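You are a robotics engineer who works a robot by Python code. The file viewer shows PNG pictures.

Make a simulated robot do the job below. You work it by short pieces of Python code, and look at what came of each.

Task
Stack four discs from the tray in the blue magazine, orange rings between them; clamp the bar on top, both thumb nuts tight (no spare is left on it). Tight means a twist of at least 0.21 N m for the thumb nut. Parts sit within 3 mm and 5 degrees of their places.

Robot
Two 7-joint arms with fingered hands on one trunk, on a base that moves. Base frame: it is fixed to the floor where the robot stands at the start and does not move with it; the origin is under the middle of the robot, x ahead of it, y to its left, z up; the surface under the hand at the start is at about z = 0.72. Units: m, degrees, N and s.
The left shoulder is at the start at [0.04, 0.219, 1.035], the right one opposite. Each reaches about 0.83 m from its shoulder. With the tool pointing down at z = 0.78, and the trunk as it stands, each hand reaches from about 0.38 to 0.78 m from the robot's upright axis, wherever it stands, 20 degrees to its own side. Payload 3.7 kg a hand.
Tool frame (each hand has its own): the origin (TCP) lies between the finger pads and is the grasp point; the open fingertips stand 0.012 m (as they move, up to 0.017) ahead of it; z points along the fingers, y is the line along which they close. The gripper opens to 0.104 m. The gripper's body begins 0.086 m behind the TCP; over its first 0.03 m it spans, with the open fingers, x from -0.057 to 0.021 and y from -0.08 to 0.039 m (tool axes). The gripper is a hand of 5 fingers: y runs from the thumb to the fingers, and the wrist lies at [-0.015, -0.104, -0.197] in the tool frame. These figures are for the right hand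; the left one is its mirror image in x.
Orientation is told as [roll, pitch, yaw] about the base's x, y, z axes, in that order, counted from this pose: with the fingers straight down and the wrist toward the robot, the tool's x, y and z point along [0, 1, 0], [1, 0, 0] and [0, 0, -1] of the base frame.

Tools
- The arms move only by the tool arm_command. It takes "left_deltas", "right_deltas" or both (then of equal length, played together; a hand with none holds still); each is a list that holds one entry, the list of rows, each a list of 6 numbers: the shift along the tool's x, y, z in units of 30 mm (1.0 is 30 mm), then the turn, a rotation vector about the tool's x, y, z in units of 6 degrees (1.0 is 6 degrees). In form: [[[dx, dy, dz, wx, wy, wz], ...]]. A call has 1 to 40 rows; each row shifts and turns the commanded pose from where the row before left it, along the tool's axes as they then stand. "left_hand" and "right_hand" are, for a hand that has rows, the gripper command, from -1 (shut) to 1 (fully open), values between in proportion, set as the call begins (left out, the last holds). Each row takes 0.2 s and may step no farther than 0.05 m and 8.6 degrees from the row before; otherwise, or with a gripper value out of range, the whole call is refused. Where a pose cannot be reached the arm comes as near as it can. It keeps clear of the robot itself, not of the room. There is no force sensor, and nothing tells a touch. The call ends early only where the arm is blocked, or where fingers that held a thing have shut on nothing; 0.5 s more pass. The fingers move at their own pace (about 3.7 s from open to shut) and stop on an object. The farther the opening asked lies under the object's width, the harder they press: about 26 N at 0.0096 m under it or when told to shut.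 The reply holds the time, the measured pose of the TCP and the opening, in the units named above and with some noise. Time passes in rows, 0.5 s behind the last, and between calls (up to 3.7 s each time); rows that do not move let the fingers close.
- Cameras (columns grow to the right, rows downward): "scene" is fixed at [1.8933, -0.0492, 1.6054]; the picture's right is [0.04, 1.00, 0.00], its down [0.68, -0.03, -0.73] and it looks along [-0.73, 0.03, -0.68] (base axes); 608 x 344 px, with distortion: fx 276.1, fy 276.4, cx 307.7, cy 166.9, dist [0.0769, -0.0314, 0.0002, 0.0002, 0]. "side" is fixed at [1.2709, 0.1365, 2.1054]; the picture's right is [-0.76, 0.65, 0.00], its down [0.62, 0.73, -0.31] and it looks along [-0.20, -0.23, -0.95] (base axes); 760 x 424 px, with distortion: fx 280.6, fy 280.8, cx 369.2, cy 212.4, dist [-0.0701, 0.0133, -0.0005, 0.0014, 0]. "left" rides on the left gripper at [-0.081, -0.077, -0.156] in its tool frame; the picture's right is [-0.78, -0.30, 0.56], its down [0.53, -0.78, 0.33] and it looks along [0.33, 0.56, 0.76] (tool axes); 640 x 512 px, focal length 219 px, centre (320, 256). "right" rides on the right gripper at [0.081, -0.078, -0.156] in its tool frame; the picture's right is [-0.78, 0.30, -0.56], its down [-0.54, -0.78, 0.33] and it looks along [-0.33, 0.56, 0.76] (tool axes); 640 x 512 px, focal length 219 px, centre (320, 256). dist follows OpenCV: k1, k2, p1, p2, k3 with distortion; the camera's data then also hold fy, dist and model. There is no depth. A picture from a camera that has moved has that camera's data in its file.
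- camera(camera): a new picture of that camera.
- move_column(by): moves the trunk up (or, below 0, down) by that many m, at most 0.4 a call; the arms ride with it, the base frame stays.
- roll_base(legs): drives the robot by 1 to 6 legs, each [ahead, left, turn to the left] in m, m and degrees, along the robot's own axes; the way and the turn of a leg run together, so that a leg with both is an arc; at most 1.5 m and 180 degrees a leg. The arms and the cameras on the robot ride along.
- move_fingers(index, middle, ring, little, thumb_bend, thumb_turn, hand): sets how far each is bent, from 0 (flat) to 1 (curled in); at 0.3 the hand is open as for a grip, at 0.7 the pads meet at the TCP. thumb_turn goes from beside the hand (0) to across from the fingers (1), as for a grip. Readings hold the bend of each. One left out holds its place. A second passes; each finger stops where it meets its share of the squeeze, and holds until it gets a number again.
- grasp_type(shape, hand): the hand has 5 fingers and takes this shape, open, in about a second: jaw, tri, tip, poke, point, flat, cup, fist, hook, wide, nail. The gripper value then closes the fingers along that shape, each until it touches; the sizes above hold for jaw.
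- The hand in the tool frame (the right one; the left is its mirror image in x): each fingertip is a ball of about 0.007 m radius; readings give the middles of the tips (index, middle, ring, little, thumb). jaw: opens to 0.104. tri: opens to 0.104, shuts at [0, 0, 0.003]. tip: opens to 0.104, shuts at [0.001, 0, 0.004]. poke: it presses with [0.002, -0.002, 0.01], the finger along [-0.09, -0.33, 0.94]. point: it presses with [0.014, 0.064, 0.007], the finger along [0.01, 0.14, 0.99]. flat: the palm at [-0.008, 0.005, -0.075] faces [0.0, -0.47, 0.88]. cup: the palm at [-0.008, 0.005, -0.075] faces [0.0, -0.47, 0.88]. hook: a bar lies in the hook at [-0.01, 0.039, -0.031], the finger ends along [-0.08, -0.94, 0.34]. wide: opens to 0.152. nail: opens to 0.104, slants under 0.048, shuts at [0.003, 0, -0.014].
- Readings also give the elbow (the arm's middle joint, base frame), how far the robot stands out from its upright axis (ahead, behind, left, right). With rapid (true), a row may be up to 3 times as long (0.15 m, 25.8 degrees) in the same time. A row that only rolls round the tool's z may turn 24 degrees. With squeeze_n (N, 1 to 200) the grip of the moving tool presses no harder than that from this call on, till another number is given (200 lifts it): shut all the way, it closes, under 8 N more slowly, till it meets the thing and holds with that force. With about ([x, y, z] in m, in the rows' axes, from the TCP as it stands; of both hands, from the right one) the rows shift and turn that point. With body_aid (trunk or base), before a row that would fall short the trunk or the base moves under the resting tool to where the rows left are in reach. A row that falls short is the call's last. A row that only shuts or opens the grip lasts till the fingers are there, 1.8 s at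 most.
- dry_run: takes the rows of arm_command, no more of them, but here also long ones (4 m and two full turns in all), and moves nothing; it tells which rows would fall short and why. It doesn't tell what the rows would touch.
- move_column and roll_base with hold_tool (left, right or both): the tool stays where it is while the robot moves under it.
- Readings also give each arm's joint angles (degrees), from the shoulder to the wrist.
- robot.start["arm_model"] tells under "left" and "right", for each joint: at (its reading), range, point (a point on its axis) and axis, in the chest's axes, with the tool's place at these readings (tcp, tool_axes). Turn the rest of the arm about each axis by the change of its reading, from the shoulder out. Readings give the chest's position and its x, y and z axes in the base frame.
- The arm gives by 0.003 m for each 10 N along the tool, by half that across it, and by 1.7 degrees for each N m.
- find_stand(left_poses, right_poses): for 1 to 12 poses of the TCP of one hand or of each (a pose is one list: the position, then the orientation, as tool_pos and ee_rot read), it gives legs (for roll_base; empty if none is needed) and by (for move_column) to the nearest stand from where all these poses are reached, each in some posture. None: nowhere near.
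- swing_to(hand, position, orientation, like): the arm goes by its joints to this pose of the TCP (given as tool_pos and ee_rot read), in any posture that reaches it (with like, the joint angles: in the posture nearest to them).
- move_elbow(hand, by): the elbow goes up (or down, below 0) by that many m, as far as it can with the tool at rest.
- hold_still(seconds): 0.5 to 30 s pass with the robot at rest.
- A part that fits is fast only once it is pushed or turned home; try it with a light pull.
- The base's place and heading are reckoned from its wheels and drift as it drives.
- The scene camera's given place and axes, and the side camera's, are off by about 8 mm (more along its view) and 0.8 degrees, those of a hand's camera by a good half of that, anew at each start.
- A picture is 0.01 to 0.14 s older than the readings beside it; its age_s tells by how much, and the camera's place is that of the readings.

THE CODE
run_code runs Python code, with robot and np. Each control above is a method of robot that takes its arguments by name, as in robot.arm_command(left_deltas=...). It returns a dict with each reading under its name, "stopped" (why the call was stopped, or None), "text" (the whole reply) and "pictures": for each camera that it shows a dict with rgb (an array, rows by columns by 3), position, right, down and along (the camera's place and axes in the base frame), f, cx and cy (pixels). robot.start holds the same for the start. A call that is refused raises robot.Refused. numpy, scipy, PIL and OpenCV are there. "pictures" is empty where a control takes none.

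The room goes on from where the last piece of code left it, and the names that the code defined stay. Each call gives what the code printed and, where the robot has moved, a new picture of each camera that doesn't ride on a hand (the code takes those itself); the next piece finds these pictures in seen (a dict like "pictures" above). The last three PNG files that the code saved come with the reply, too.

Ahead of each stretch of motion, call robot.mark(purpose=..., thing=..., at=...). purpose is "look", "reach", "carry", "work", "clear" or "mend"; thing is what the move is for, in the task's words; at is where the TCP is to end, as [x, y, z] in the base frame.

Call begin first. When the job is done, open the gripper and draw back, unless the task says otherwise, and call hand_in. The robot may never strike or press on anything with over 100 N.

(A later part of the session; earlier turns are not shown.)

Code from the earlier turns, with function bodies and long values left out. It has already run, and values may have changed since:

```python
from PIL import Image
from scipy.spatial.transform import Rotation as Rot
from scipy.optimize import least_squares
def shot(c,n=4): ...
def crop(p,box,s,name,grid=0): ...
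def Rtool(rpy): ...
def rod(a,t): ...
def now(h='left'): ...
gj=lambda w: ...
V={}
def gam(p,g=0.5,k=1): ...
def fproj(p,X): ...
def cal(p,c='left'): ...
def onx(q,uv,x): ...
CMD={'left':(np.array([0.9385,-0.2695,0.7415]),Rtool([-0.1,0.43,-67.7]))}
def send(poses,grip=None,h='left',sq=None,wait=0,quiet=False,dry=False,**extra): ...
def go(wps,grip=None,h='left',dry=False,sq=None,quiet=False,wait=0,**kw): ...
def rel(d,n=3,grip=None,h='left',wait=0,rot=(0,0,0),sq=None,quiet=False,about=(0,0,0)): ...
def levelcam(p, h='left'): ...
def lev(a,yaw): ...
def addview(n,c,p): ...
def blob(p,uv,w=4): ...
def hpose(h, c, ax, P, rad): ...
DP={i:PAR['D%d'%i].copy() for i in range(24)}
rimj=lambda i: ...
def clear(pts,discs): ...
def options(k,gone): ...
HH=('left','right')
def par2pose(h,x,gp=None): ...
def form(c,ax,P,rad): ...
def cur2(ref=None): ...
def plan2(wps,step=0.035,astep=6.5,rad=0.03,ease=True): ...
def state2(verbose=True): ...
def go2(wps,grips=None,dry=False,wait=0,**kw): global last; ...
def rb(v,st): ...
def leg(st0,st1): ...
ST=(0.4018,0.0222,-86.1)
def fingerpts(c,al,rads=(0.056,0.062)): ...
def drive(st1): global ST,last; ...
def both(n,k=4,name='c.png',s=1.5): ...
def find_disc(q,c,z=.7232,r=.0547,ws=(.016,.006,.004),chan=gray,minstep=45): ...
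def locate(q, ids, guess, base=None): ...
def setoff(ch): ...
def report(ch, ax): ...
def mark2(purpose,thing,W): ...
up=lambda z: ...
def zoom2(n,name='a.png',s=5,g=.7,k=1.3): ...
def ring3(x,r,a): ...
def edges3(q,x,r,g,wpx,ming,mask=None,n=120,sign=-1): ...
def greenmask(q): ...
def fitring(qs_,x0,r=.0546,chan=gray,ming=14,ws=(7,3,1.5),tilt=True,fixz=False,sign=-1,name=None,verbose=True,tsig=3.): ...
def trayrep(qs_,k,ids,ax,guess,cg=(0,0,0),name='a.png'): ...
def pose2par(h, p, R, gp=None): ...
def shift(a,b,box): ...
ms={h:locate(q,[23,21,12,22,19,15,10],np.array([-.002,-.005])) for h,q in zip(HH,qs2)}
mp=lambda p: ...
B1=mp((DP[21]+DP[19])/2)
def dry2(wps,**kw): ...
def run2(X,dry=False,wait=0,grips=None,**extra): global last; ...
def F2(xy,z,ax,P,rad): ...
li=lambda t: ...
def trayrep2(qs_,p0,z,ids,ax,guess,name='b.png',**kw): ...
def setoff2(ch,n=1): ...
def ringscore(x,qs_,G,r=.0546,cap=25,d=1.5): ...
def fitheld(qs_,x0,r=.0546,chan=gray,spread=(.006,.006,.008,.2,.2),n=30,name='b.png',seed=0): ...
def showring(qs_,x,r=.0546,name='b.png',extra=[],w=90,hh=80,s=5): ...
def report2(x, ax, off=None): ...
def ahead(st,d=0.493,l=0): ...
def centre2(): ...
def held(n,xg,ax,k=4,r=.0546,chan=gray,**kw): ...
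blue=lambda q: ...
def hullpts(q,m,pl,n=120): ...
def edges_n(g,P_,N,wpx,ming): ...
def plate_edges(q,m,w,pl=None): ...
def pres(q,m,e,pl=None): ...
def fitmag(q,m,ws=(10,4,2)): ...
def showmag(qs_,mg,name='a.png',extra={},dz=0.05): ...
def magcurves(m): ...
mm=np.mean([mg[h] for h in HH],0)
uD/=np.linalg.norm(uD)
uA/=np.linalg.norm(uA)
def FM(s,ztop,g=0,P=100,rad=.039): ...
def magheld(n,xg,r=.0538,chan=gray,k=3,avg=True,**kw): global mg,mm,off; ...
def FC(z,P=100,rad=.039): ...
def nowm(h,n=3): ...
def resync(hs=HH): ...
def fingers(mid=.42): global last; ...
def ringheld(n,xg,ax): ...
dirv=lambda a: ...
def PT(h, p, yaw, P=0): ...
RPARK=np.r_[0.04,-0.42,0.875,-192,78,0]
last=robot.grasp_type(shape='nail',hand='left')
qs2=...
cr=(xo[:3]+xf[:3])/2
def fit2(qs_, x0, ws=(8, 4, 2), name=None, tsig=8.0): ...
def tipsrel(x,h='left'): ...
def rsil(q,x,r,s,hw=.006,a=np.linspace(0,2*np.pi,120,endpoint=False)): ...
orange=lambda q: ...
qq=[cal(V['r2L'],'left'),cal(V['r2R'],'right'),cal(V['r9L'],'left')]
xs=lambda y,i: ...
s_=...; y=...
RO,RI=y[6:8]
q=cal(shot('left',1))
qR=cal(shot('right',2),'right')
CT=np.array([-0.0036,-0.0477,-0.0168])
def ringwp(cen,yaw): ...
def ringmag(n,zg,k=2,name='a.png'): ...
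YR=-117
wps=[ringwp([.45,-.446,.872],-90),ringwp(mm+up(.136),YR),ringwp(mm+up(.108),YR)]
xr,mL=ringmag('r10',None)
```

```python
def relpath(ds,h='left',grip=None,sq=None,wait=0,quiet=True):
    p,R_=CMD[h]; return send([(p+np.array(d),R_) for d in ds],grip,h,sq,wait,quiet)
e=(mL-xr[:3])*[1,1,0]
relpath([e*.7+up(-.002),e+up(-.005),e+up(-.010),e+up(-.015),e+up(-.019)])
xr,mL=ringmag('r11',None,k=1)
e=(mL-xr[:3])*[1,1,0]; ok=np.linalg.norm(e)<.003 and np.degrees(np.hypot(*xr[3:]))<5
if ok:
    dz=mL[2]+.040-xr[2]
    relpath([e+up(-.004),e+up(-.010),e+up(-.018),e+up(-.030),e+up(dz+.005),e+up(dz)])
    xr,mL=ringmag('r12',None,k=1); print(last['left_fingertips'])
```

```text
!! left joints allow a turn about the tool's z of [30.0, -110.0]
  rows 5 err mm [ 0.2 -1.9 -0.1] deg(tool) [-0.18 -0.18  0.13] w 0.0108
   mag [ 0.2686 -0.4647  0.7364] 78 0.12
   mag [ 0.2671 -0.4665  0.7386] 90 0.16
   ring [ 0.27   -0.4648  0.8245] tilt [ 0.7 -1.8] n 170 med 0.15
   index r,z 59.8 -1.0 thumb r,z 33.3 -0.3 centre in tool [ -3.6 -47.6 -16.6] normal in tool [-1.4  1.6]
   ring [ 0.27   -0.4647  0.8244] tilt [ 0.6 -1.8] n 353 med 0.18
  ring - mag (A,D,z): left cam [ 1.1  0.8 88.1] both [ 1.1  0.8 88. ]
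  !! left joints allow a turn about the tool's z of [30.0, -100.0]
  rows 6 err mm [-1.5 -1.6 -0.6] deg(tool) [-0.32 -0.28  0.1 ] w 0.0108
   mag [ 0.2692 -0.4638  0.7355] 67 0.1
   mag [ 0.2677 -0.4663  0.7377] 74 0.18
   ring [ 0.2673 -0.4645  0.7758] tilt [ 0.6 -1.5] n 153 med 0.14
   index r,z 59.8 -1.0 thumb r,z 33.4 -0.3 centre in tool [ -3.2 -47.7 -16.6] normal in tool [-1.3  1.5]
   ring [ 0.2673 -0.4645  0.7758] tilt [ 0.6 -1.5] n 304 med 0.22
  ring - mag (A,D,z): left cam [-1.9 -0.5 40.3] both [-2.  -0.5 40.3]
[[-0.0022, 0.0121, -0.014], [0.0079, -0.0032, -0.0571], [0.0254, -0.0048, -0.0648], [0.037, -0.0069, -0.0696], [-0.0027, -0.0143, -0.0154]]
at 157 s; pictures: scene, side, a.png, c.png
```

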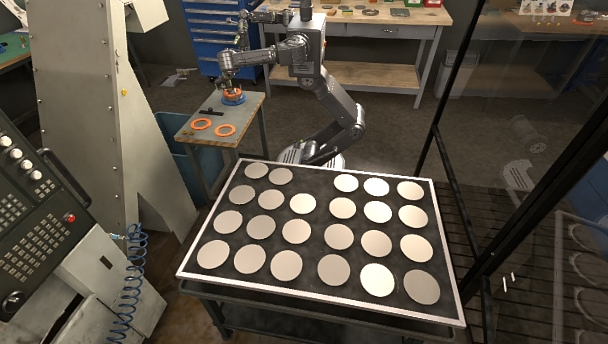

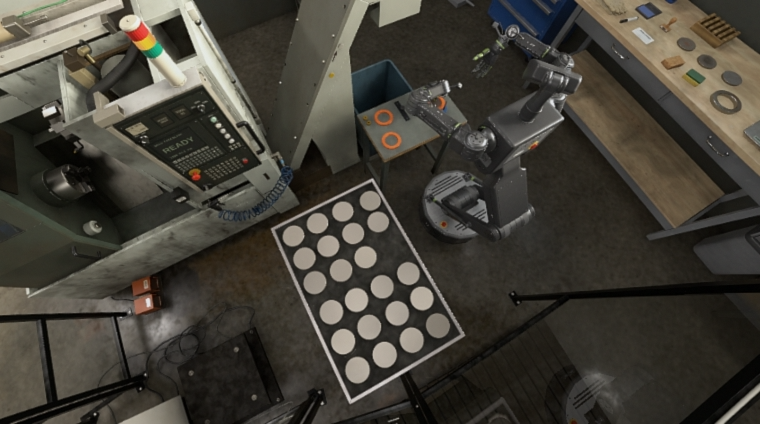

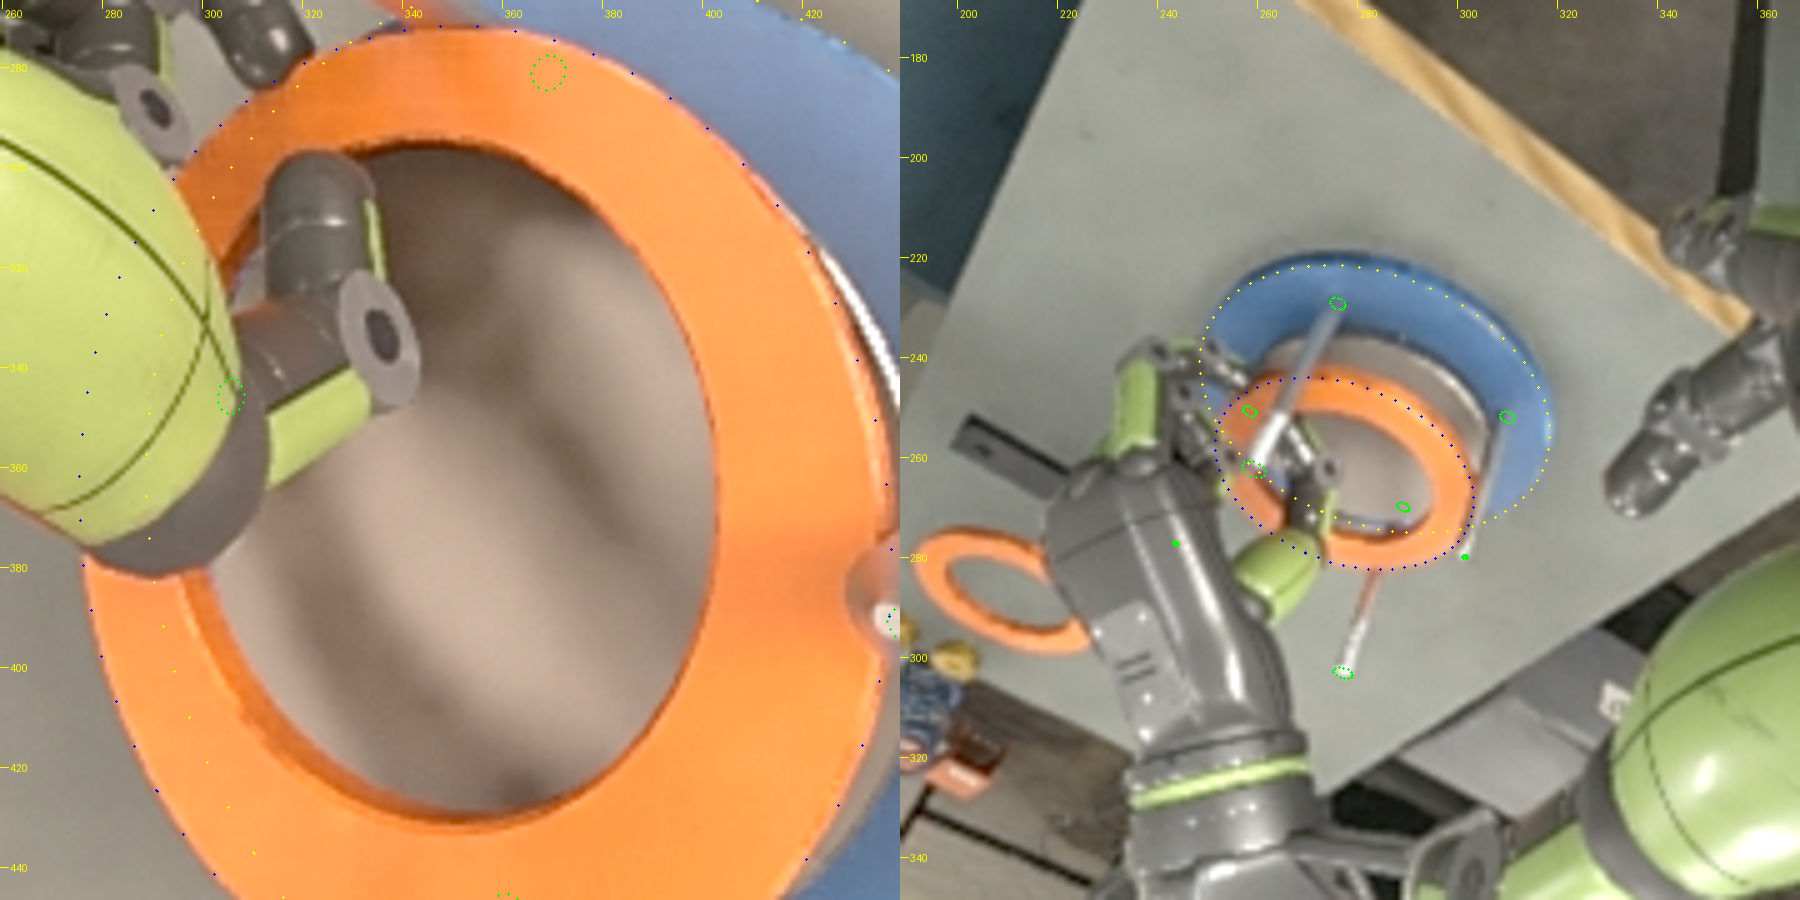

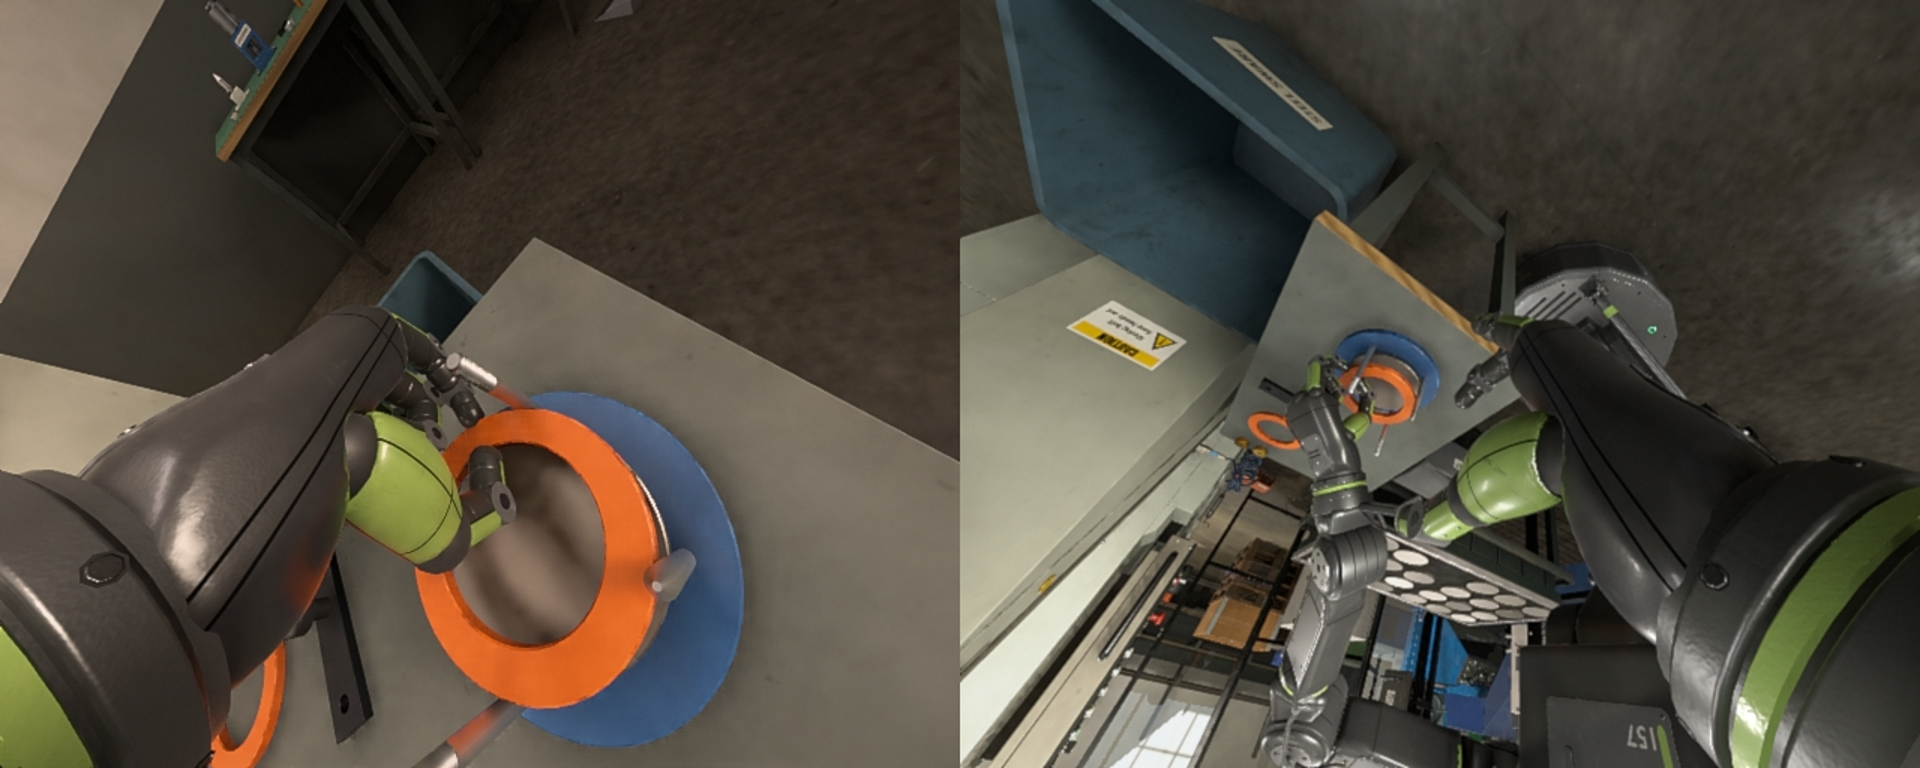

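```python
e=0.0015*uA+0.0004*uD
relpath([e*.7+up(-.008),e+up(-.016),e+up(-.0205)])
xr,mL=ringmag('r13',None,k=1); print(last['left_fingertips'])
if xr[2]-mL[2]<.022:
    robot.mark(purpose='clear',thing='orange ring',at=[float(v) for v in CMD['left'][0]+up(.1)])
    rel([0,0,0],n=1,grip=gj(0.027),quiet=True)
    xr,mL=ringmag('r14',.019,k=2); print(last['left_fingertips'])
```

```text
!! left joints allow a turn about the tool's z of [30.0, -100.0]
  rows 3 err mm [-0.9 -2.7  0.2] deg(tool) [-0.29 -0.21  0.11] w 0.0103
   mag [ 0.2694 -0.4642  0.7347] 72 0.13
   mag [ 0.2692 -0.4658  0.7359] 65 0.12
   ring [ 0.2706 -0.4657  0.7554] tilt [-0.1 -1.6] n 147 med 0.22
   index r,z 59.9 -0.9 thumb r,z 33.8 -0.0 centre in tool [ -1.8 -47.8 -15.9] normal in tool [-1.6  0.9]
   ring [ 0.2706 -0.4657  0.7555] tilt [-0.1 -1.5] n 289 med 0.29
  ring - mag (A,D,z): left cam [ 0.2  1.9 20.8] both [ 0.2  2.  20.8]
[[-0.0022, 0.0121, -0.014], [0.0083, -0.003, -0.0593], [0.025, -0.0051, -0.0661], [0.0374, -0.0052, -0.0706], [-0.002, -0.014, -0.0153]]
  !! left joints allow a turn about the tool's z of [30.0, -100.0]
  rows 1 err mm [-0.9 -2.7  0.6] deg(tool) [-0.29 -0.22  0.12] w 0.028
   mag [ 0.2694 -0.4641  0.7347] 79 0.14
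   mag [ 0.2692 -0.4658  0.7358] 70 0.13
   ring [ 0.2706 -0.4659  0.7541] tilt [-0.1 -0.5] n 157 med 0.17
   index r,z 68.7 0.9 thumb r,z 24.7 1.3 centre in tool [ -1.8 -47.5 -14.2] normal in tool [-0.7  0.4]
   ring [ 0.2706 -0.4659  0.7542] tilt [-0.1 -0.4] n 302 med 0.28
  ring - mag (A,D,z): left cam [-0.   2.1 19.4] both [-0.   2.2 19.5]
[[-0.002, 0.0212, -0.0146], [0.0081, -0.0043, -0.0483], [0.0247, -0.0086, -0.0568], [0.036, -0.0092, -0.0627], [-0.0017, -0.0228, -0.0153]]
at 160 s; pictures: scene, side, a.png, c.png
```

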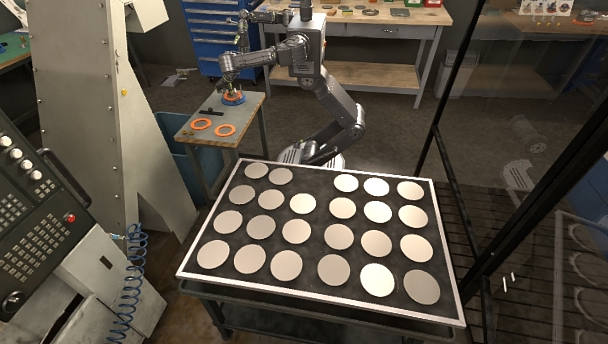

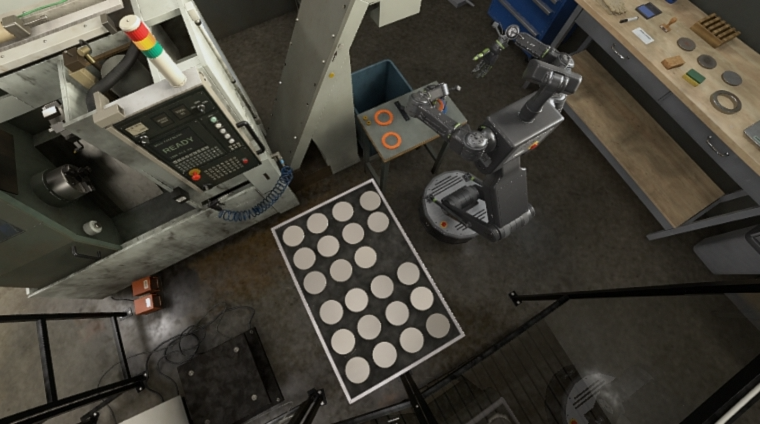

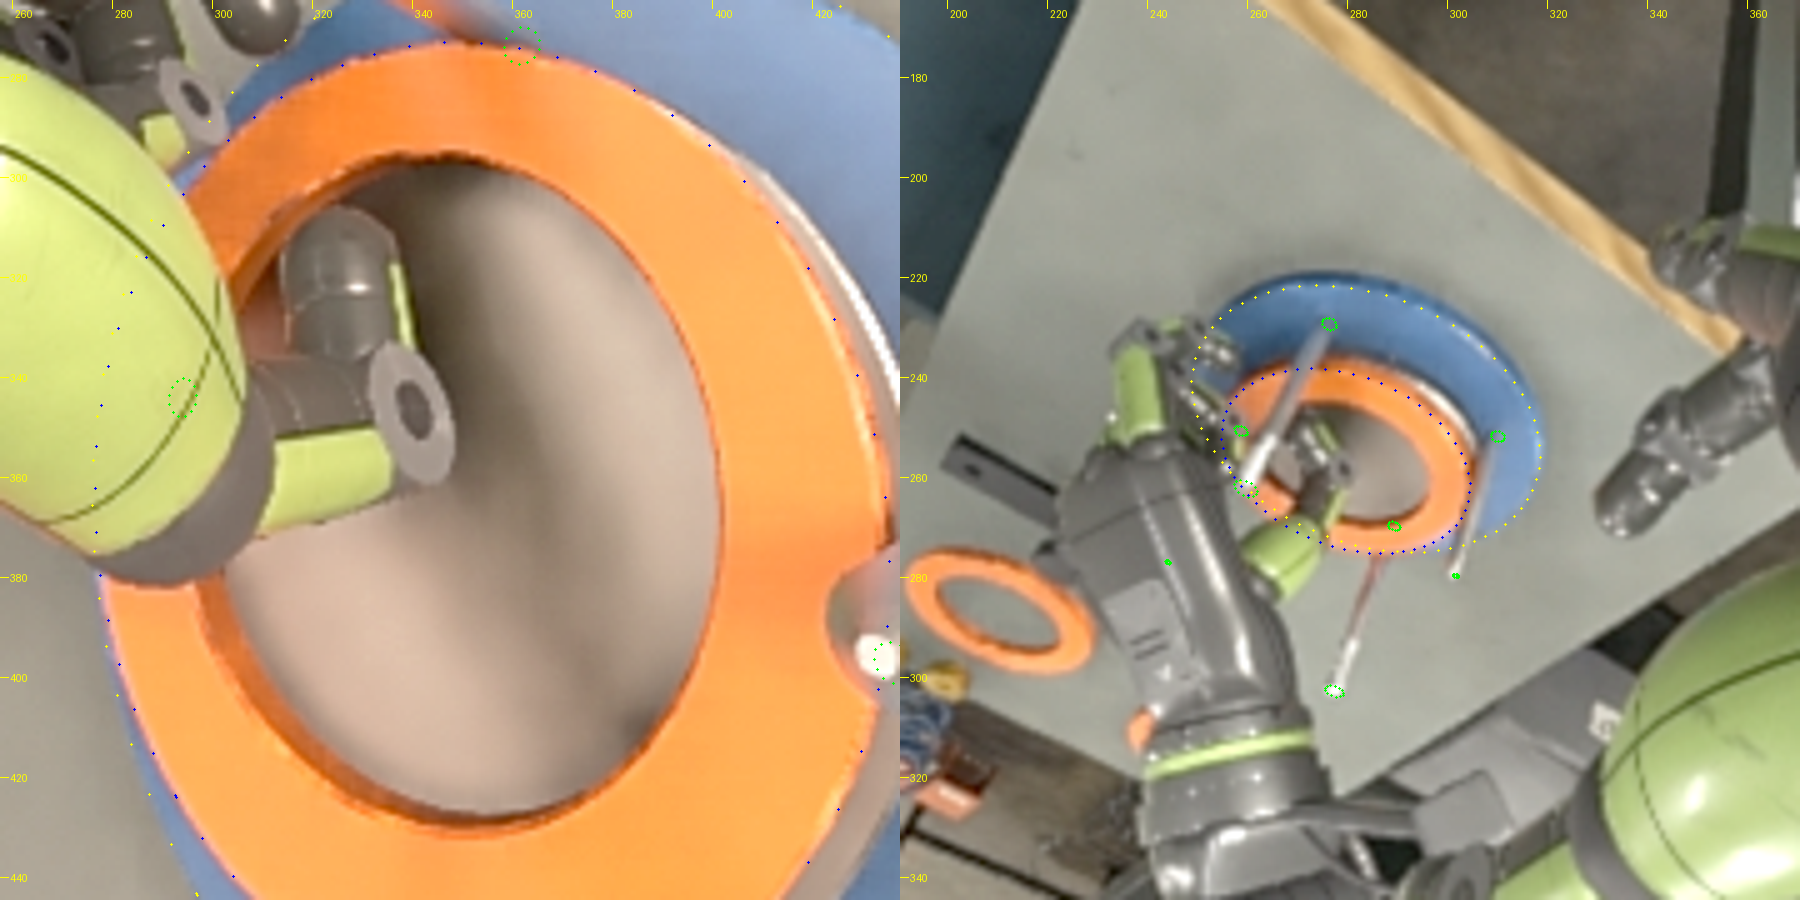

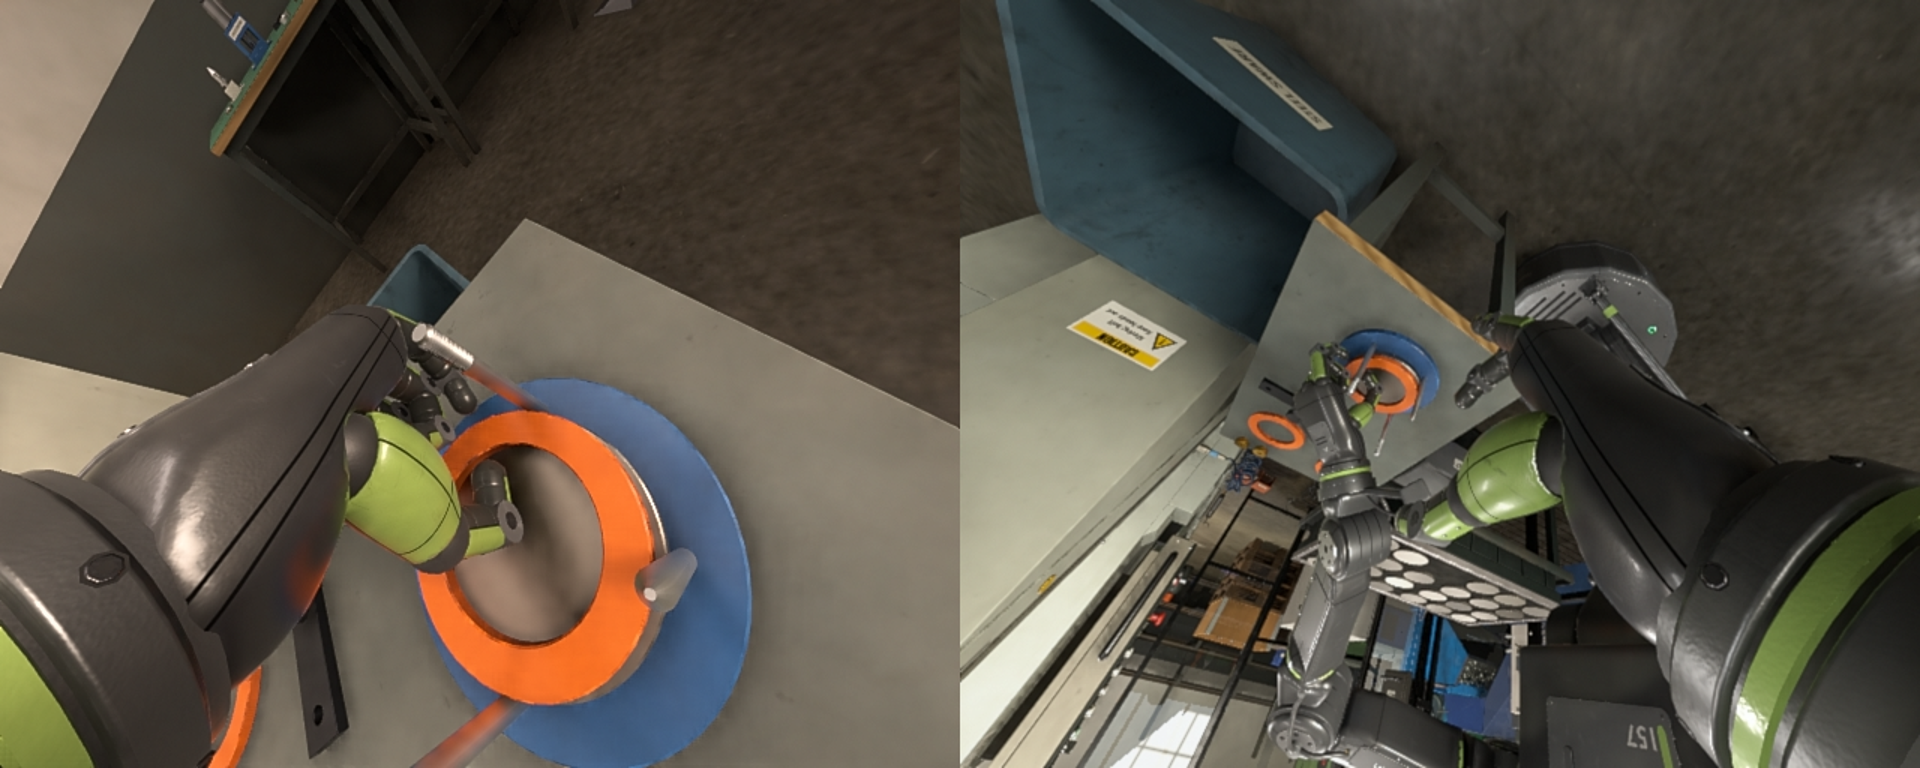

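```python
def virt(W,st):
    # a two-hand pose meant for stand st, expressed at the present stand
    W=np.array(W,float); d=ST[2]-st[2]; R2=rod(np.array([0,0,1.]),np.radians(d))[:2,:2]
    for k in(0,6): W[k:k+2]=R2@(W[k:k+2]-st[:2])+ST[:2]; W[k+3]+=d
    return W
resync(); OFF={h:np.zeros(3) for h in HH}
ST2=(0.58,0.02,-22.)
cu=cur2(np.r_[0,0,0,-117,0,0,RPARK]); w1=cu+np.r_[0,0,.125,np.zeros(9)]
def seq(k,ax,st):
    p=DP[k]; return [virt(w,st) for w in [F2(p,.87,ax,64,.070),F2(p,.80,ax,62,.068),F2(p,.72,ax,60,.06),F2(p,.73,ax,78,.035),F2(p,.755,ax,95,.032),F2(B1,.75,75,98,.032),F2(B1,.73,75,84,.068),F2(B1,.722,75,70,.04),F2(B1,.74,75,86,.04),F2(B1,.76,72,100,.04),F2(ahead(st),.862,st[2]+87.2,100,.04)]]
for k,ax in((15,70),(22,70),(23,66)):
    S_=seq(k,ax,ST2); pre=[w1]+[w1+(S_[0]-w1)*t for t in np.linspace(0,1,8)[1:-1]]; print(k,end=' '); run2(pre+S_,dry=True)
```

```text
15 18 max step 157.1 18.2 every row is in reach
22 18 max step 150.5 18.2 every row is in reach
23 18 max step 146.4 18.0 every row is in reach
at 160 s; pictures: scene, side
```

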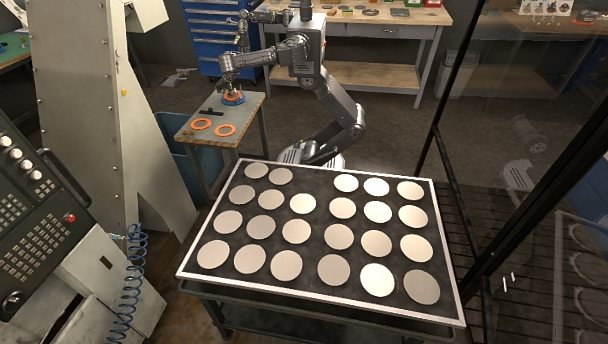

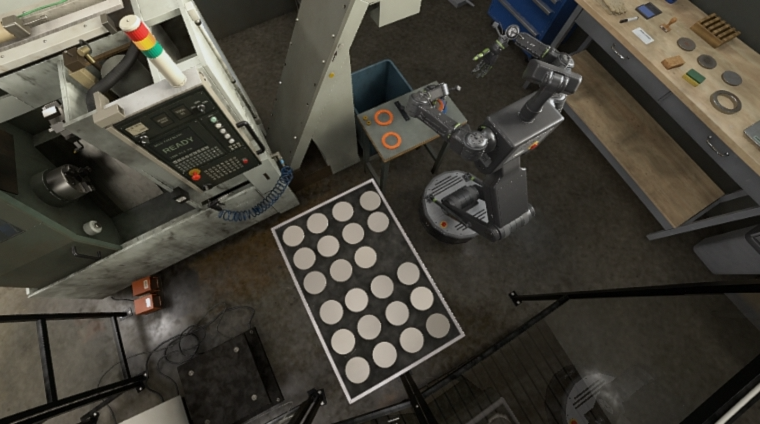

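```python
def to_formation(k,ax,st):
    cu=cur2(np.r_[0,0,0,-117,0,0,RPARK]); w1=cu+np.r_[0,0,.125,np.zeros(9)]; W=virt(F2(DP[k],.865,ax,64,.070),st)
    w2=w1+(W-w1)*np.r_[[.5]*6,[.35]*6]
    return plan2([w1,w2,W],astep=7.8,step=.038,rad=.015)
X=to_formation(15,72,ST2); print(X[:5,:6].round(3))
if run2(X,dry=True):
    mark2('clear','orange ring',X[-1]); run2(X,grips={'left':gj(0.085)},squeeze_n=200)
    robot.mark(purpose='reach',thing='disc',at=[1.15,-0.02,0.80])
    last=robot.move_fingers(index=0.1,middle=0.40,ring=0.1,little=0.1,thumb_turn=0.70,hand='left'); print(last['left_fingertips'],last['left_bend'])
    drive(ST2); resync(); print(last['left_fingertips'],last['left_bend'],last['right_fingertips'],last['right_bend'])
    qs2=both('t1',k=1)
```

```text
[[   0.221   -0.59     0.773 -117.117   -0.287    0.   ]
 [   0.221   -0.59     0.81  -117.117   -0.287    0.   ]
 [   0.221   -0.59     0.847 -117.117   -0.287    0.   ]
 [   0.228   -0.589    0.877 -114.346    1.305    0.   ]
 [   0.243   -0.586    0.878 -107.731    5.105    0.   ]]
21 max step 37.2 7.6 every row is in reach
t 164.4 rows 21 stop None {}
  left err mm [ 9.8 -0.8 -4.9] deg [-0.04 -0.15 -0.75] mid [ 0.49   -0.5439  0.956 ] ring [ 0.4967 -0.5275  0.9618] q [90, 50, -91, 81, -67, 74, -58] el z 1.1209
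  right err mm [-3.6 -3.3  3.1] deg [0.62 0.74 0.17] mid [ 0.379 -0.535  0.898] ring [ 0.3477 -0.5119  0.8665] q [84, 4, -78, 59, -84, 76, -41] el z 1.0883
[[-0.0103, 0.0858, -0.0131], [0.0105, 0.0126, -0.0189], [0.0272, 0.0062, -0.0267], [0.0384, 0.0029, -0.0378], [-0.0162, -0.0464, 0.0036]] [0.09, 0.75, 0.78, 0.79, 0.34, 0.95]
t 170.0 leg [ 0.126  0.212 77.2  ] at (0.5706, 0.0119, -23.3) None None
  left err mm [ 1.7  4.6 -1.2] deg [ 0.04  0.56 -0.12] mid [ 1.1418 -0.0199  0.8921] ring [1.1353 0.0191 0.8622] q [91, 50, -91, 81, -67, 74, -58] el z 1.1179
  right err mm [ 4.2  1.3 -1.7] deg [-0.16  0.66  0.24] mid [ 1.1202 -0.0933  0.8935] ring [ 1.0901 -0.1186  0.8625] q [84, 3, -78, 58, -84, 76, -41] el z 1.0879
[[-0.0103, 0.0858, -0.0131], [0.0107, 0.0456, 0.0036], [0.0296, 0.0877, -0.0144], [0.05, 0.0708, -0.0304], [-0.0462, -0.0604, -0.0067]] [0.09, 0.4, 0.1, 0.08, 0.33, 0.72] [[0.005, 0.0888, -0.0167], [-0.0108, 0.0437, 0.0033], [-0.0307, 0.0865, -0.0135], [-0.0499, 0.0711, -0.0301], [-0.0028, -0.0389, 0.0047]] [0.07, 0.42, 0.1, 0.1, 0.33, 1.0]
at 170 s; pictures: scene, side, c.png
```

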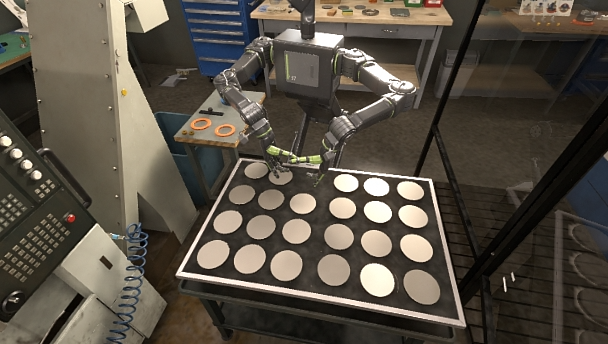

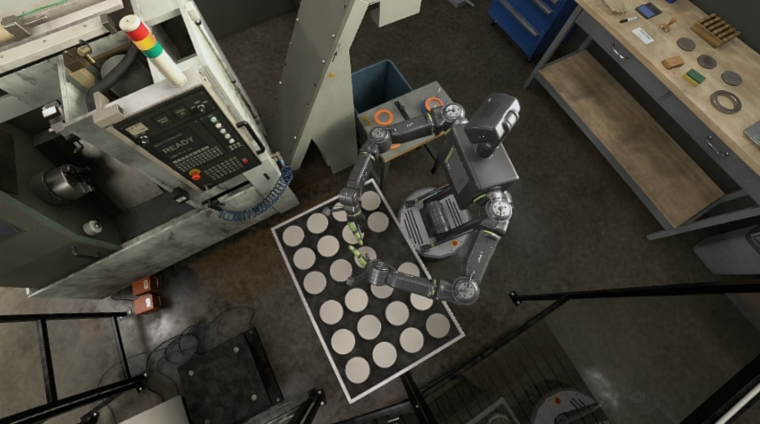

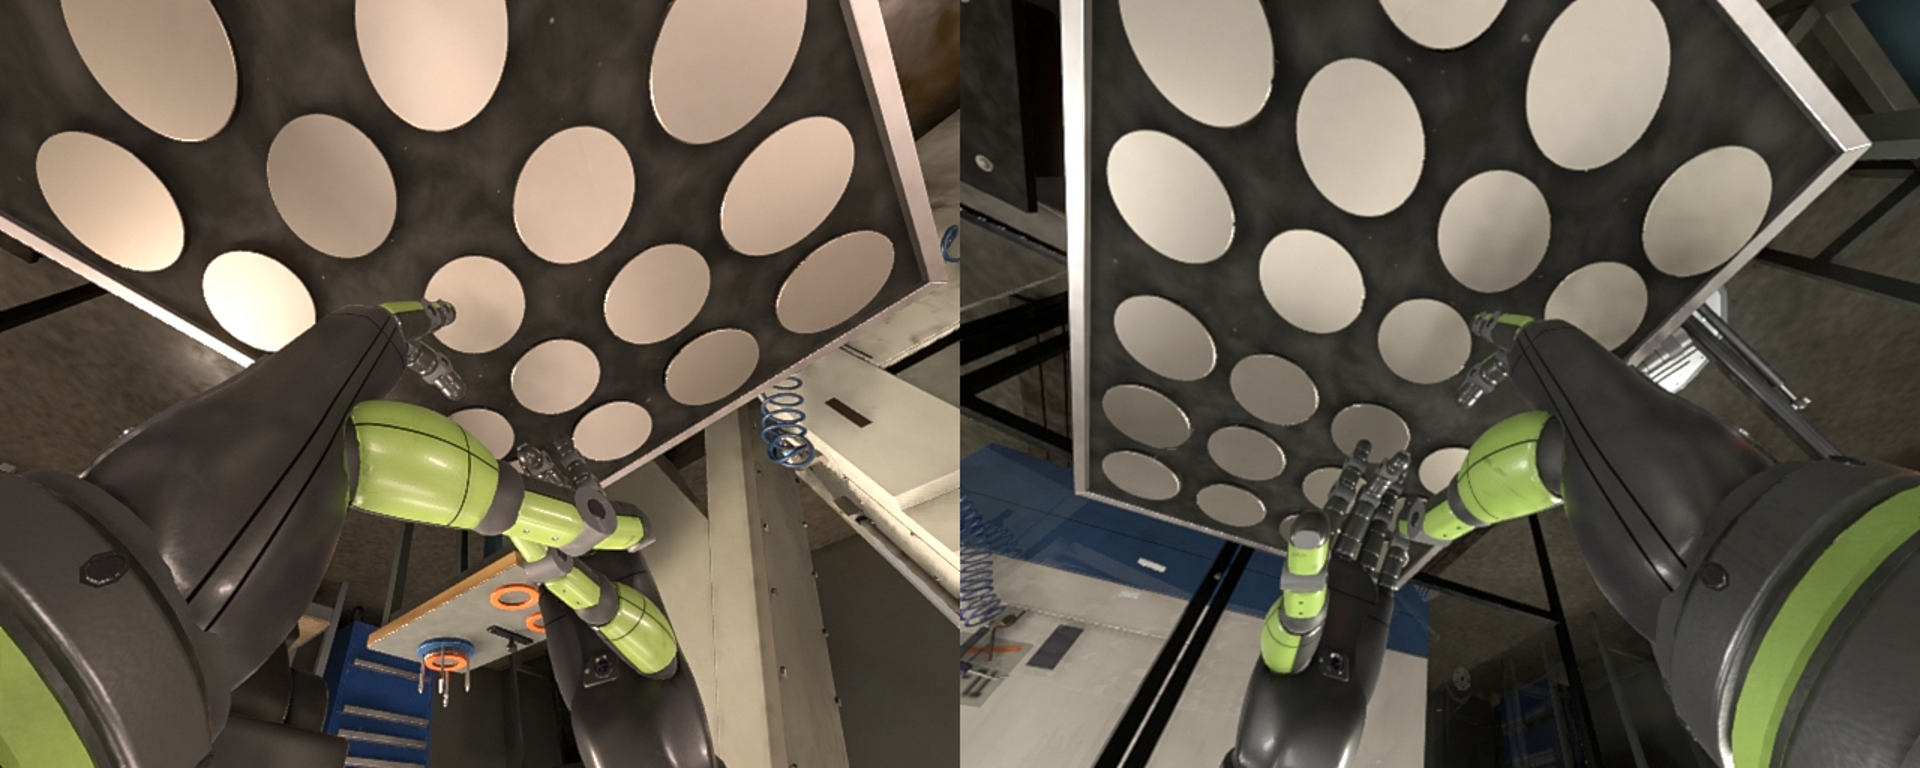

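```python
last=robot.move_fingers(index=0.1,ring=0.1,middle=0.40,hand='right'); ST=tuple(last['robot x, y, heading']); print(ST,last['right_fingertips']); resync()
IDS=[15,13,19,16,8,10,22,21,20,11]
def traymap(qs_,ids=None):
    global TG,ms
    ms={h:locate(q,ids or IDS,TG) for h,q in zip(HH,qs_)}; TG=np.mean([ms[h](DP[19]) for h in HH],0)[:2]-DP[19]
mp=lambda p:np.mean([ms[h](p) for h in HH],0)
TG=np.zeros(2); qs2=both('t1',k=2,name=None); traymap(qs2); traymap(qs2)
c=mp(DP[15]); print(c); AX=72
X=plan2([F2(c,c[2]+.05,AX,63,.067),F2(c,c[2]+.014,AX,63,.066)],step=.04)
if run2(X,dry=True):
    mark2('reach','disc',X[-1]); run2(X)
    qs2=both('t2',k=2,name=None); traymap(qs2)
    x,ch=trayrep2(qs2,DP[15],0,IDS,AX,TG,tilt=False,fixz=True); print(last['left_fingertips'],last['right_fingertips'])
```

```text
(0.5706, 0.0119, -23.3) [[0.0088, 0.085, -0.0128], [-0.0101, 0.0457, 0.0041], [-0.0307, 0.0865, -0.0135], [-0.0499, 0.0711, -0.0301], [-0.0028, -0.0389, 0.0047]]
  tray [15, 13, 19, 16, 8, 10, 22, 21, 20, 11] [ -3.1  -0.3 724.2] 0.17 rms 0.17
  tray [15, 13, 19, 16, 8, 10, 22, 21, 20, 11] [  0.4  -1.9 724.6] 0.11 rms 0.19
  tray [15, 13, 19, 16, 8, 10, 22, 21, 20, 11] [ -3.1  -0.3 724.2] 0.17 rms 0.17
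  tray [15, 13, 19, 16, 8, 10, 22, 21, 20, 11] [  0.4  -1.9 724.6] 0.11 rms 0.19
[ 1.1395 -0.0399  0.7244]
5 max step 32.6 0.6 every row is in reach
t 173.1 rows 5 stop None {}
  left err mm [0.4 0.3 1.4] deg [-0.13 -0.15  0.02] mid [ 1.1498 -0.0083  0.7674] ring [1.1427 0.031  0.7381] q [78, 48, -94, 76, -71, 62, -64] el z 1.0691
  right err mm [0.8 0.8 1.7] deg [0.09 0.05 0.13] mid [ 1.1307 -0.0702  0.7675] ring [ 1.1004 -0.0963  0.7391] q [74, -5, -86, 44, -84, 65, -52] el z 1.0341
  tray [15, 13, 19, 16, 8, 10, 22, 21, 20, 11] [ -1.8  -0.8 724.9] 0.18 rms 0.33
  tray [15, 13, 19, 16, 8, 22, 21, 11] [  0.1  -0.7 724.7] 0.04 rms 0.33
  tray [15, 13, 19, 16, 8, 10, 22, 21, 20, 11] [ -1.8  -0.8 724.9] 0.18 rms 0.33
  tray [15, 13, 19, 16, 8, 22, 21, 11] [  0.1  -0.7 724.7] 0.04 rms 0.33
   ring fit [ 1.1399 -0.0391  0.7248] tilt [-0.  0.] inliers [92, 113]
   from guess [-0.2  0.5 -0. ] hand offsets {'left': array([-1. , -0.1,  0.1]), 'right': array([ 1. ,  0.1, -0.1])}
  left index [66.  21.9 14.4] r 69.5 ring [ 67.9 -18.   13.2] r 70.3 mid [33.  1. 42.] thumb [ -6.  58. 142.] rigid [66.1  1.2 15. ]
  right index [65.8 18.7 15.3] r 68.5 ring [ 67.1 -20.8  14.4] r 70.2 mid [33. -0. 43.] thumb [ -6.   7. 118.] rigid [66.3 -0.7 15.3]
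[[-0.0103, 0.0858, -0.0131], [0.0107, 0.0456, 0.0036], [0.0296, 0.0877, -0.0144], [0.05, 0.0708, -0.0304], [-0.0462, -0.0604, -0.0067]] [[0.0088, 0.085, -0.0128], [-0.0101, 0.0457, 0.0041], [-0.0307, 0.0865, -0.0135], [-0.0499, 0.0711, -0.0301], [-0.0028, -0.0389, 0.0047]]
at 173 s; pictures: scene, side, b.png
```

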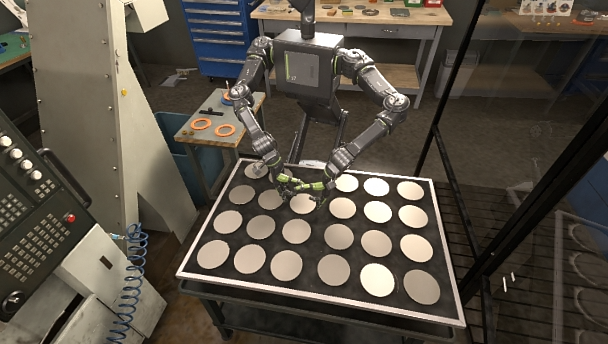

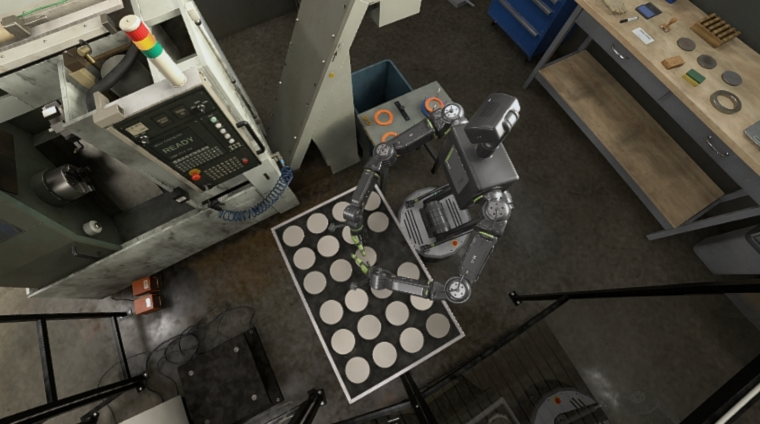

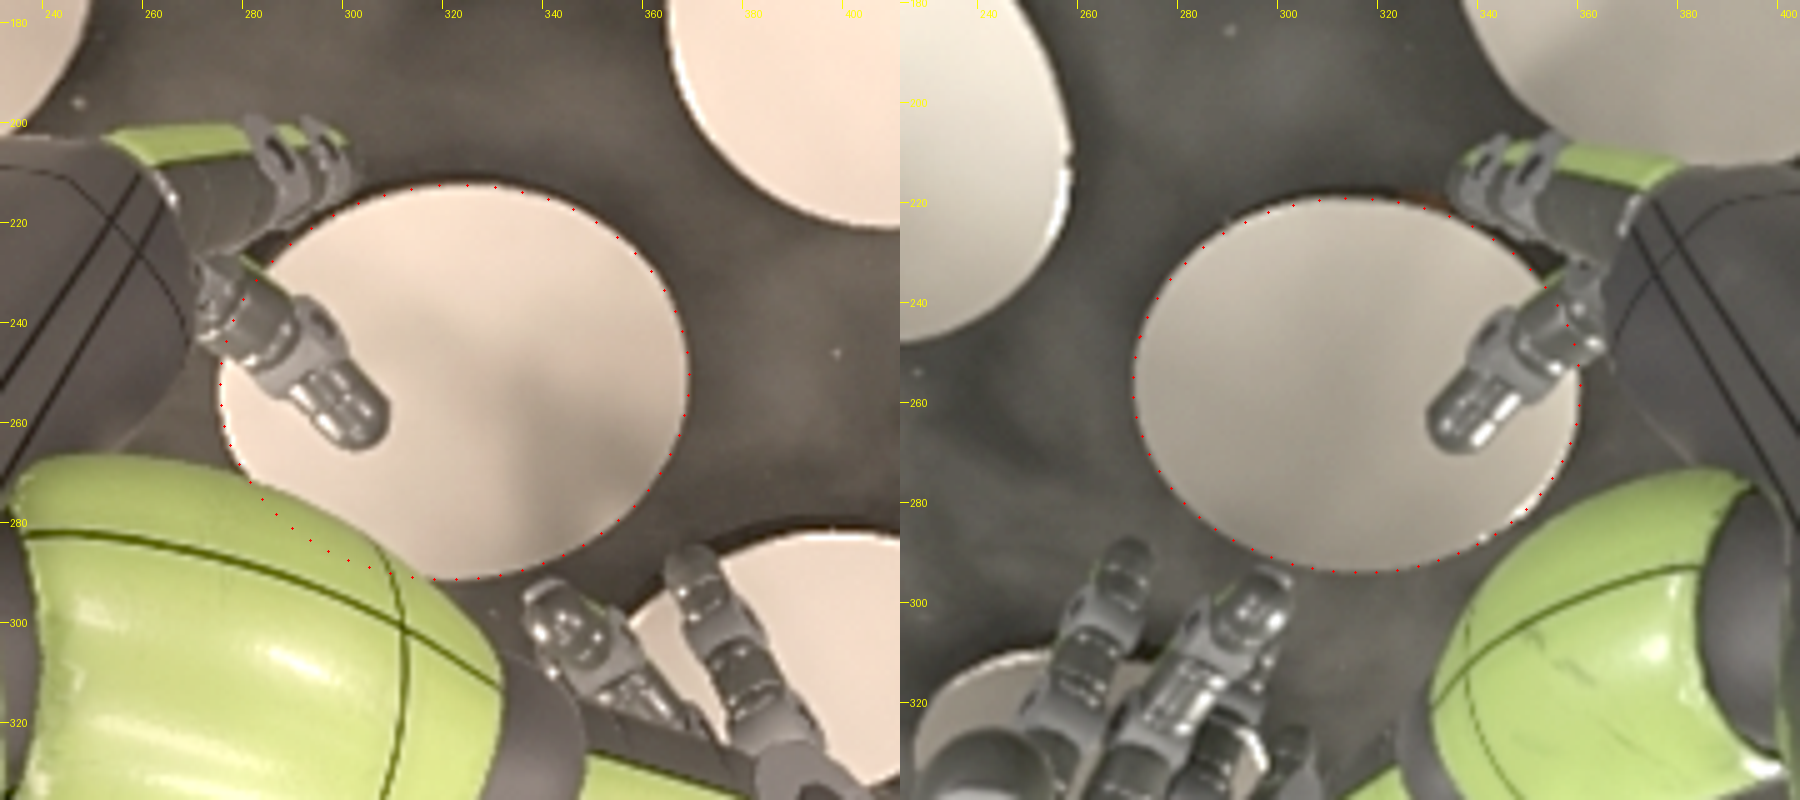

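```python
def tipoff(ch,c):
    # offsets so that the middle between index and ring tip (as set at 0.1) goes where it is asked, in each camera's own reckoning
    cu=cur2()
    for h,k in zip(HH,(0,6)):
        p,R_=now(h); tp=np.array(last[h+'_fingertips']); OFF[h]=cu[k:k+3]-(p+R_@(tp[0]+tp[2])/2)+ch[h]-c
    print('  OFF',{h:(OFF[h]*1e3).round(1) for h in HH})
def hop(c,ax,b,axb=75,r0=.064):
    zt=c[2]; li=lambda t:c[:2]+(b[:2]-c[:2])*t; la=lambda t:ax+(axb-ax)*t
    return [F2(c,zt+.004,ax,63,r0),F2(c,zt-.003,ax,63,min(r0,.061)),F2(c,zt-.0048,ax,63,.056),F2(c,zt-.004,ax,65,.046),F2(c,zt-.0025,ax,69,.037),F2(c,zt-.001,ax,73,.032),F2(c,zt+.002,ax,78,.031),
       F2(c,zt+.010,ax,84,.031),F2(c,zt+.022,ax,90,.031),F2(li(.12),zt+.032,la(.12),95,.031),F2(li(.42),zt+.033,la(.42),97,.031),F2(li(.72),zt+.032,la(.72),97,.031),F2(b,zt+.025,axb,97,.031),
       F2(b,zt+.013,axb,96,.036),F2(b,zt+.007,axb,95,.049),F2(b,zt+.006,axb,91,.063),F2(b,zt+.008,axb,84,.071),F2(b,zt+.008,axb,77,.071),F2(b,zt+.008,axb,70,.071)]
c=x[:3].copy(); tipoff(ch,c); BD=(DP[21]+DP[19])/2; B1=mp(BD)
X=hop(c,AX,B1)
if run2(X,dry=True):
    mark2('carry','disc',X[-1]); run2(X)
    qs2=both('t3',k=2); IDS=[13,19,16,8,10,22,23,20,11]
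    x,ch=trayrep2(qs2,BD,.0095,IDS,75,TG,tilt=False,ws=(10,4,1.5)); print(last['left_fingertips'],last['right_fingertips'],last['left_bend'],last['right_bend'])
```

```text
OFF {'left': array([-2.5, -1.2, -0.2]), 'right': array([ 0.8, -0.8, -1.3])}
19 max step 47.7 7.0 every row is in reach
t 178.1 rows 19 stop None {}
  left err mm [ 2.6 -3.3  0.2] deg [-0.22  0.04 -0.03] mid [ 1.0546 -0.1194  0.7643] ring [ 1.0346 -0.0754  0.7295] q [81, 42, -104, 93, -76, 43, -41] el z 1.0746
  right err mm [-2.4  2.6  0.1] deg [ 0.15 -0.17  0.06] mid [ 1.0323 -0.1931  0.763 ] ring [ 1.0034 -0.2039  0.7393] q [68, 27, -81, 76, -81, 64, -58] el z 1.0109
  tray [19, 16, 22, 20] [ -0.5  -1.2 724.4] 0.33 rms 0.24
  tray [13, 19, 16, 8, 10, 22, 23, 20, 11] [ -1.1  -1.  724.8] 0.09 rms 0.37
   ring fit [ 1.0421 -0.1486  0.7342] tilt [-0.  0.] inliers [72, 72]
   from guess [-1.7  7.1  9.6] hand offsets {'left': array([ 0. , -0.3, -0.2]), 'right': array([-0. ,  0.3,  0.2])}
  left index [72.2 23.6 -7.4] r 76.0 ring [ 69.1 -26.3  -4.5] r 73.9 mid [32.  4. 30.] thumb [  5.  61. 133.] rigid [61.5  4.7 -1. ]
  right index [71.3 17.8 -0.6] r 73.5 ring [ 63.7 -22.9   4.9] r 67.7 mid [46.  2. 29.] thumb [24. 12. 91.] rigid [75.5  1.7 -2.8]
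[[-0.0085, 0.095, -0.0214], [0.0107, 0.0456, 0.0036], [0.0414, 0.0912, -0.0194], [0.05, 0.0708, -0.0304], [-0.0462, -0.0604, -0.0067]] [[0.0055, 0.0818, -0.01], [-0.0101, 0.0457, 0.0041], [-0.0352, 0.0741, -0.0046], [-0.0499, 0.0711, -0.0301], [-0.0002, -0.0207, 0.0031]] [0.0, 0.4, 0.06, 0.09, 0.33, 0.73] [0.12, 0.4, 0.19, 0.1, 0.6, 1.0]
at 178 s; pictures: scene, side, c.png, b.png
```

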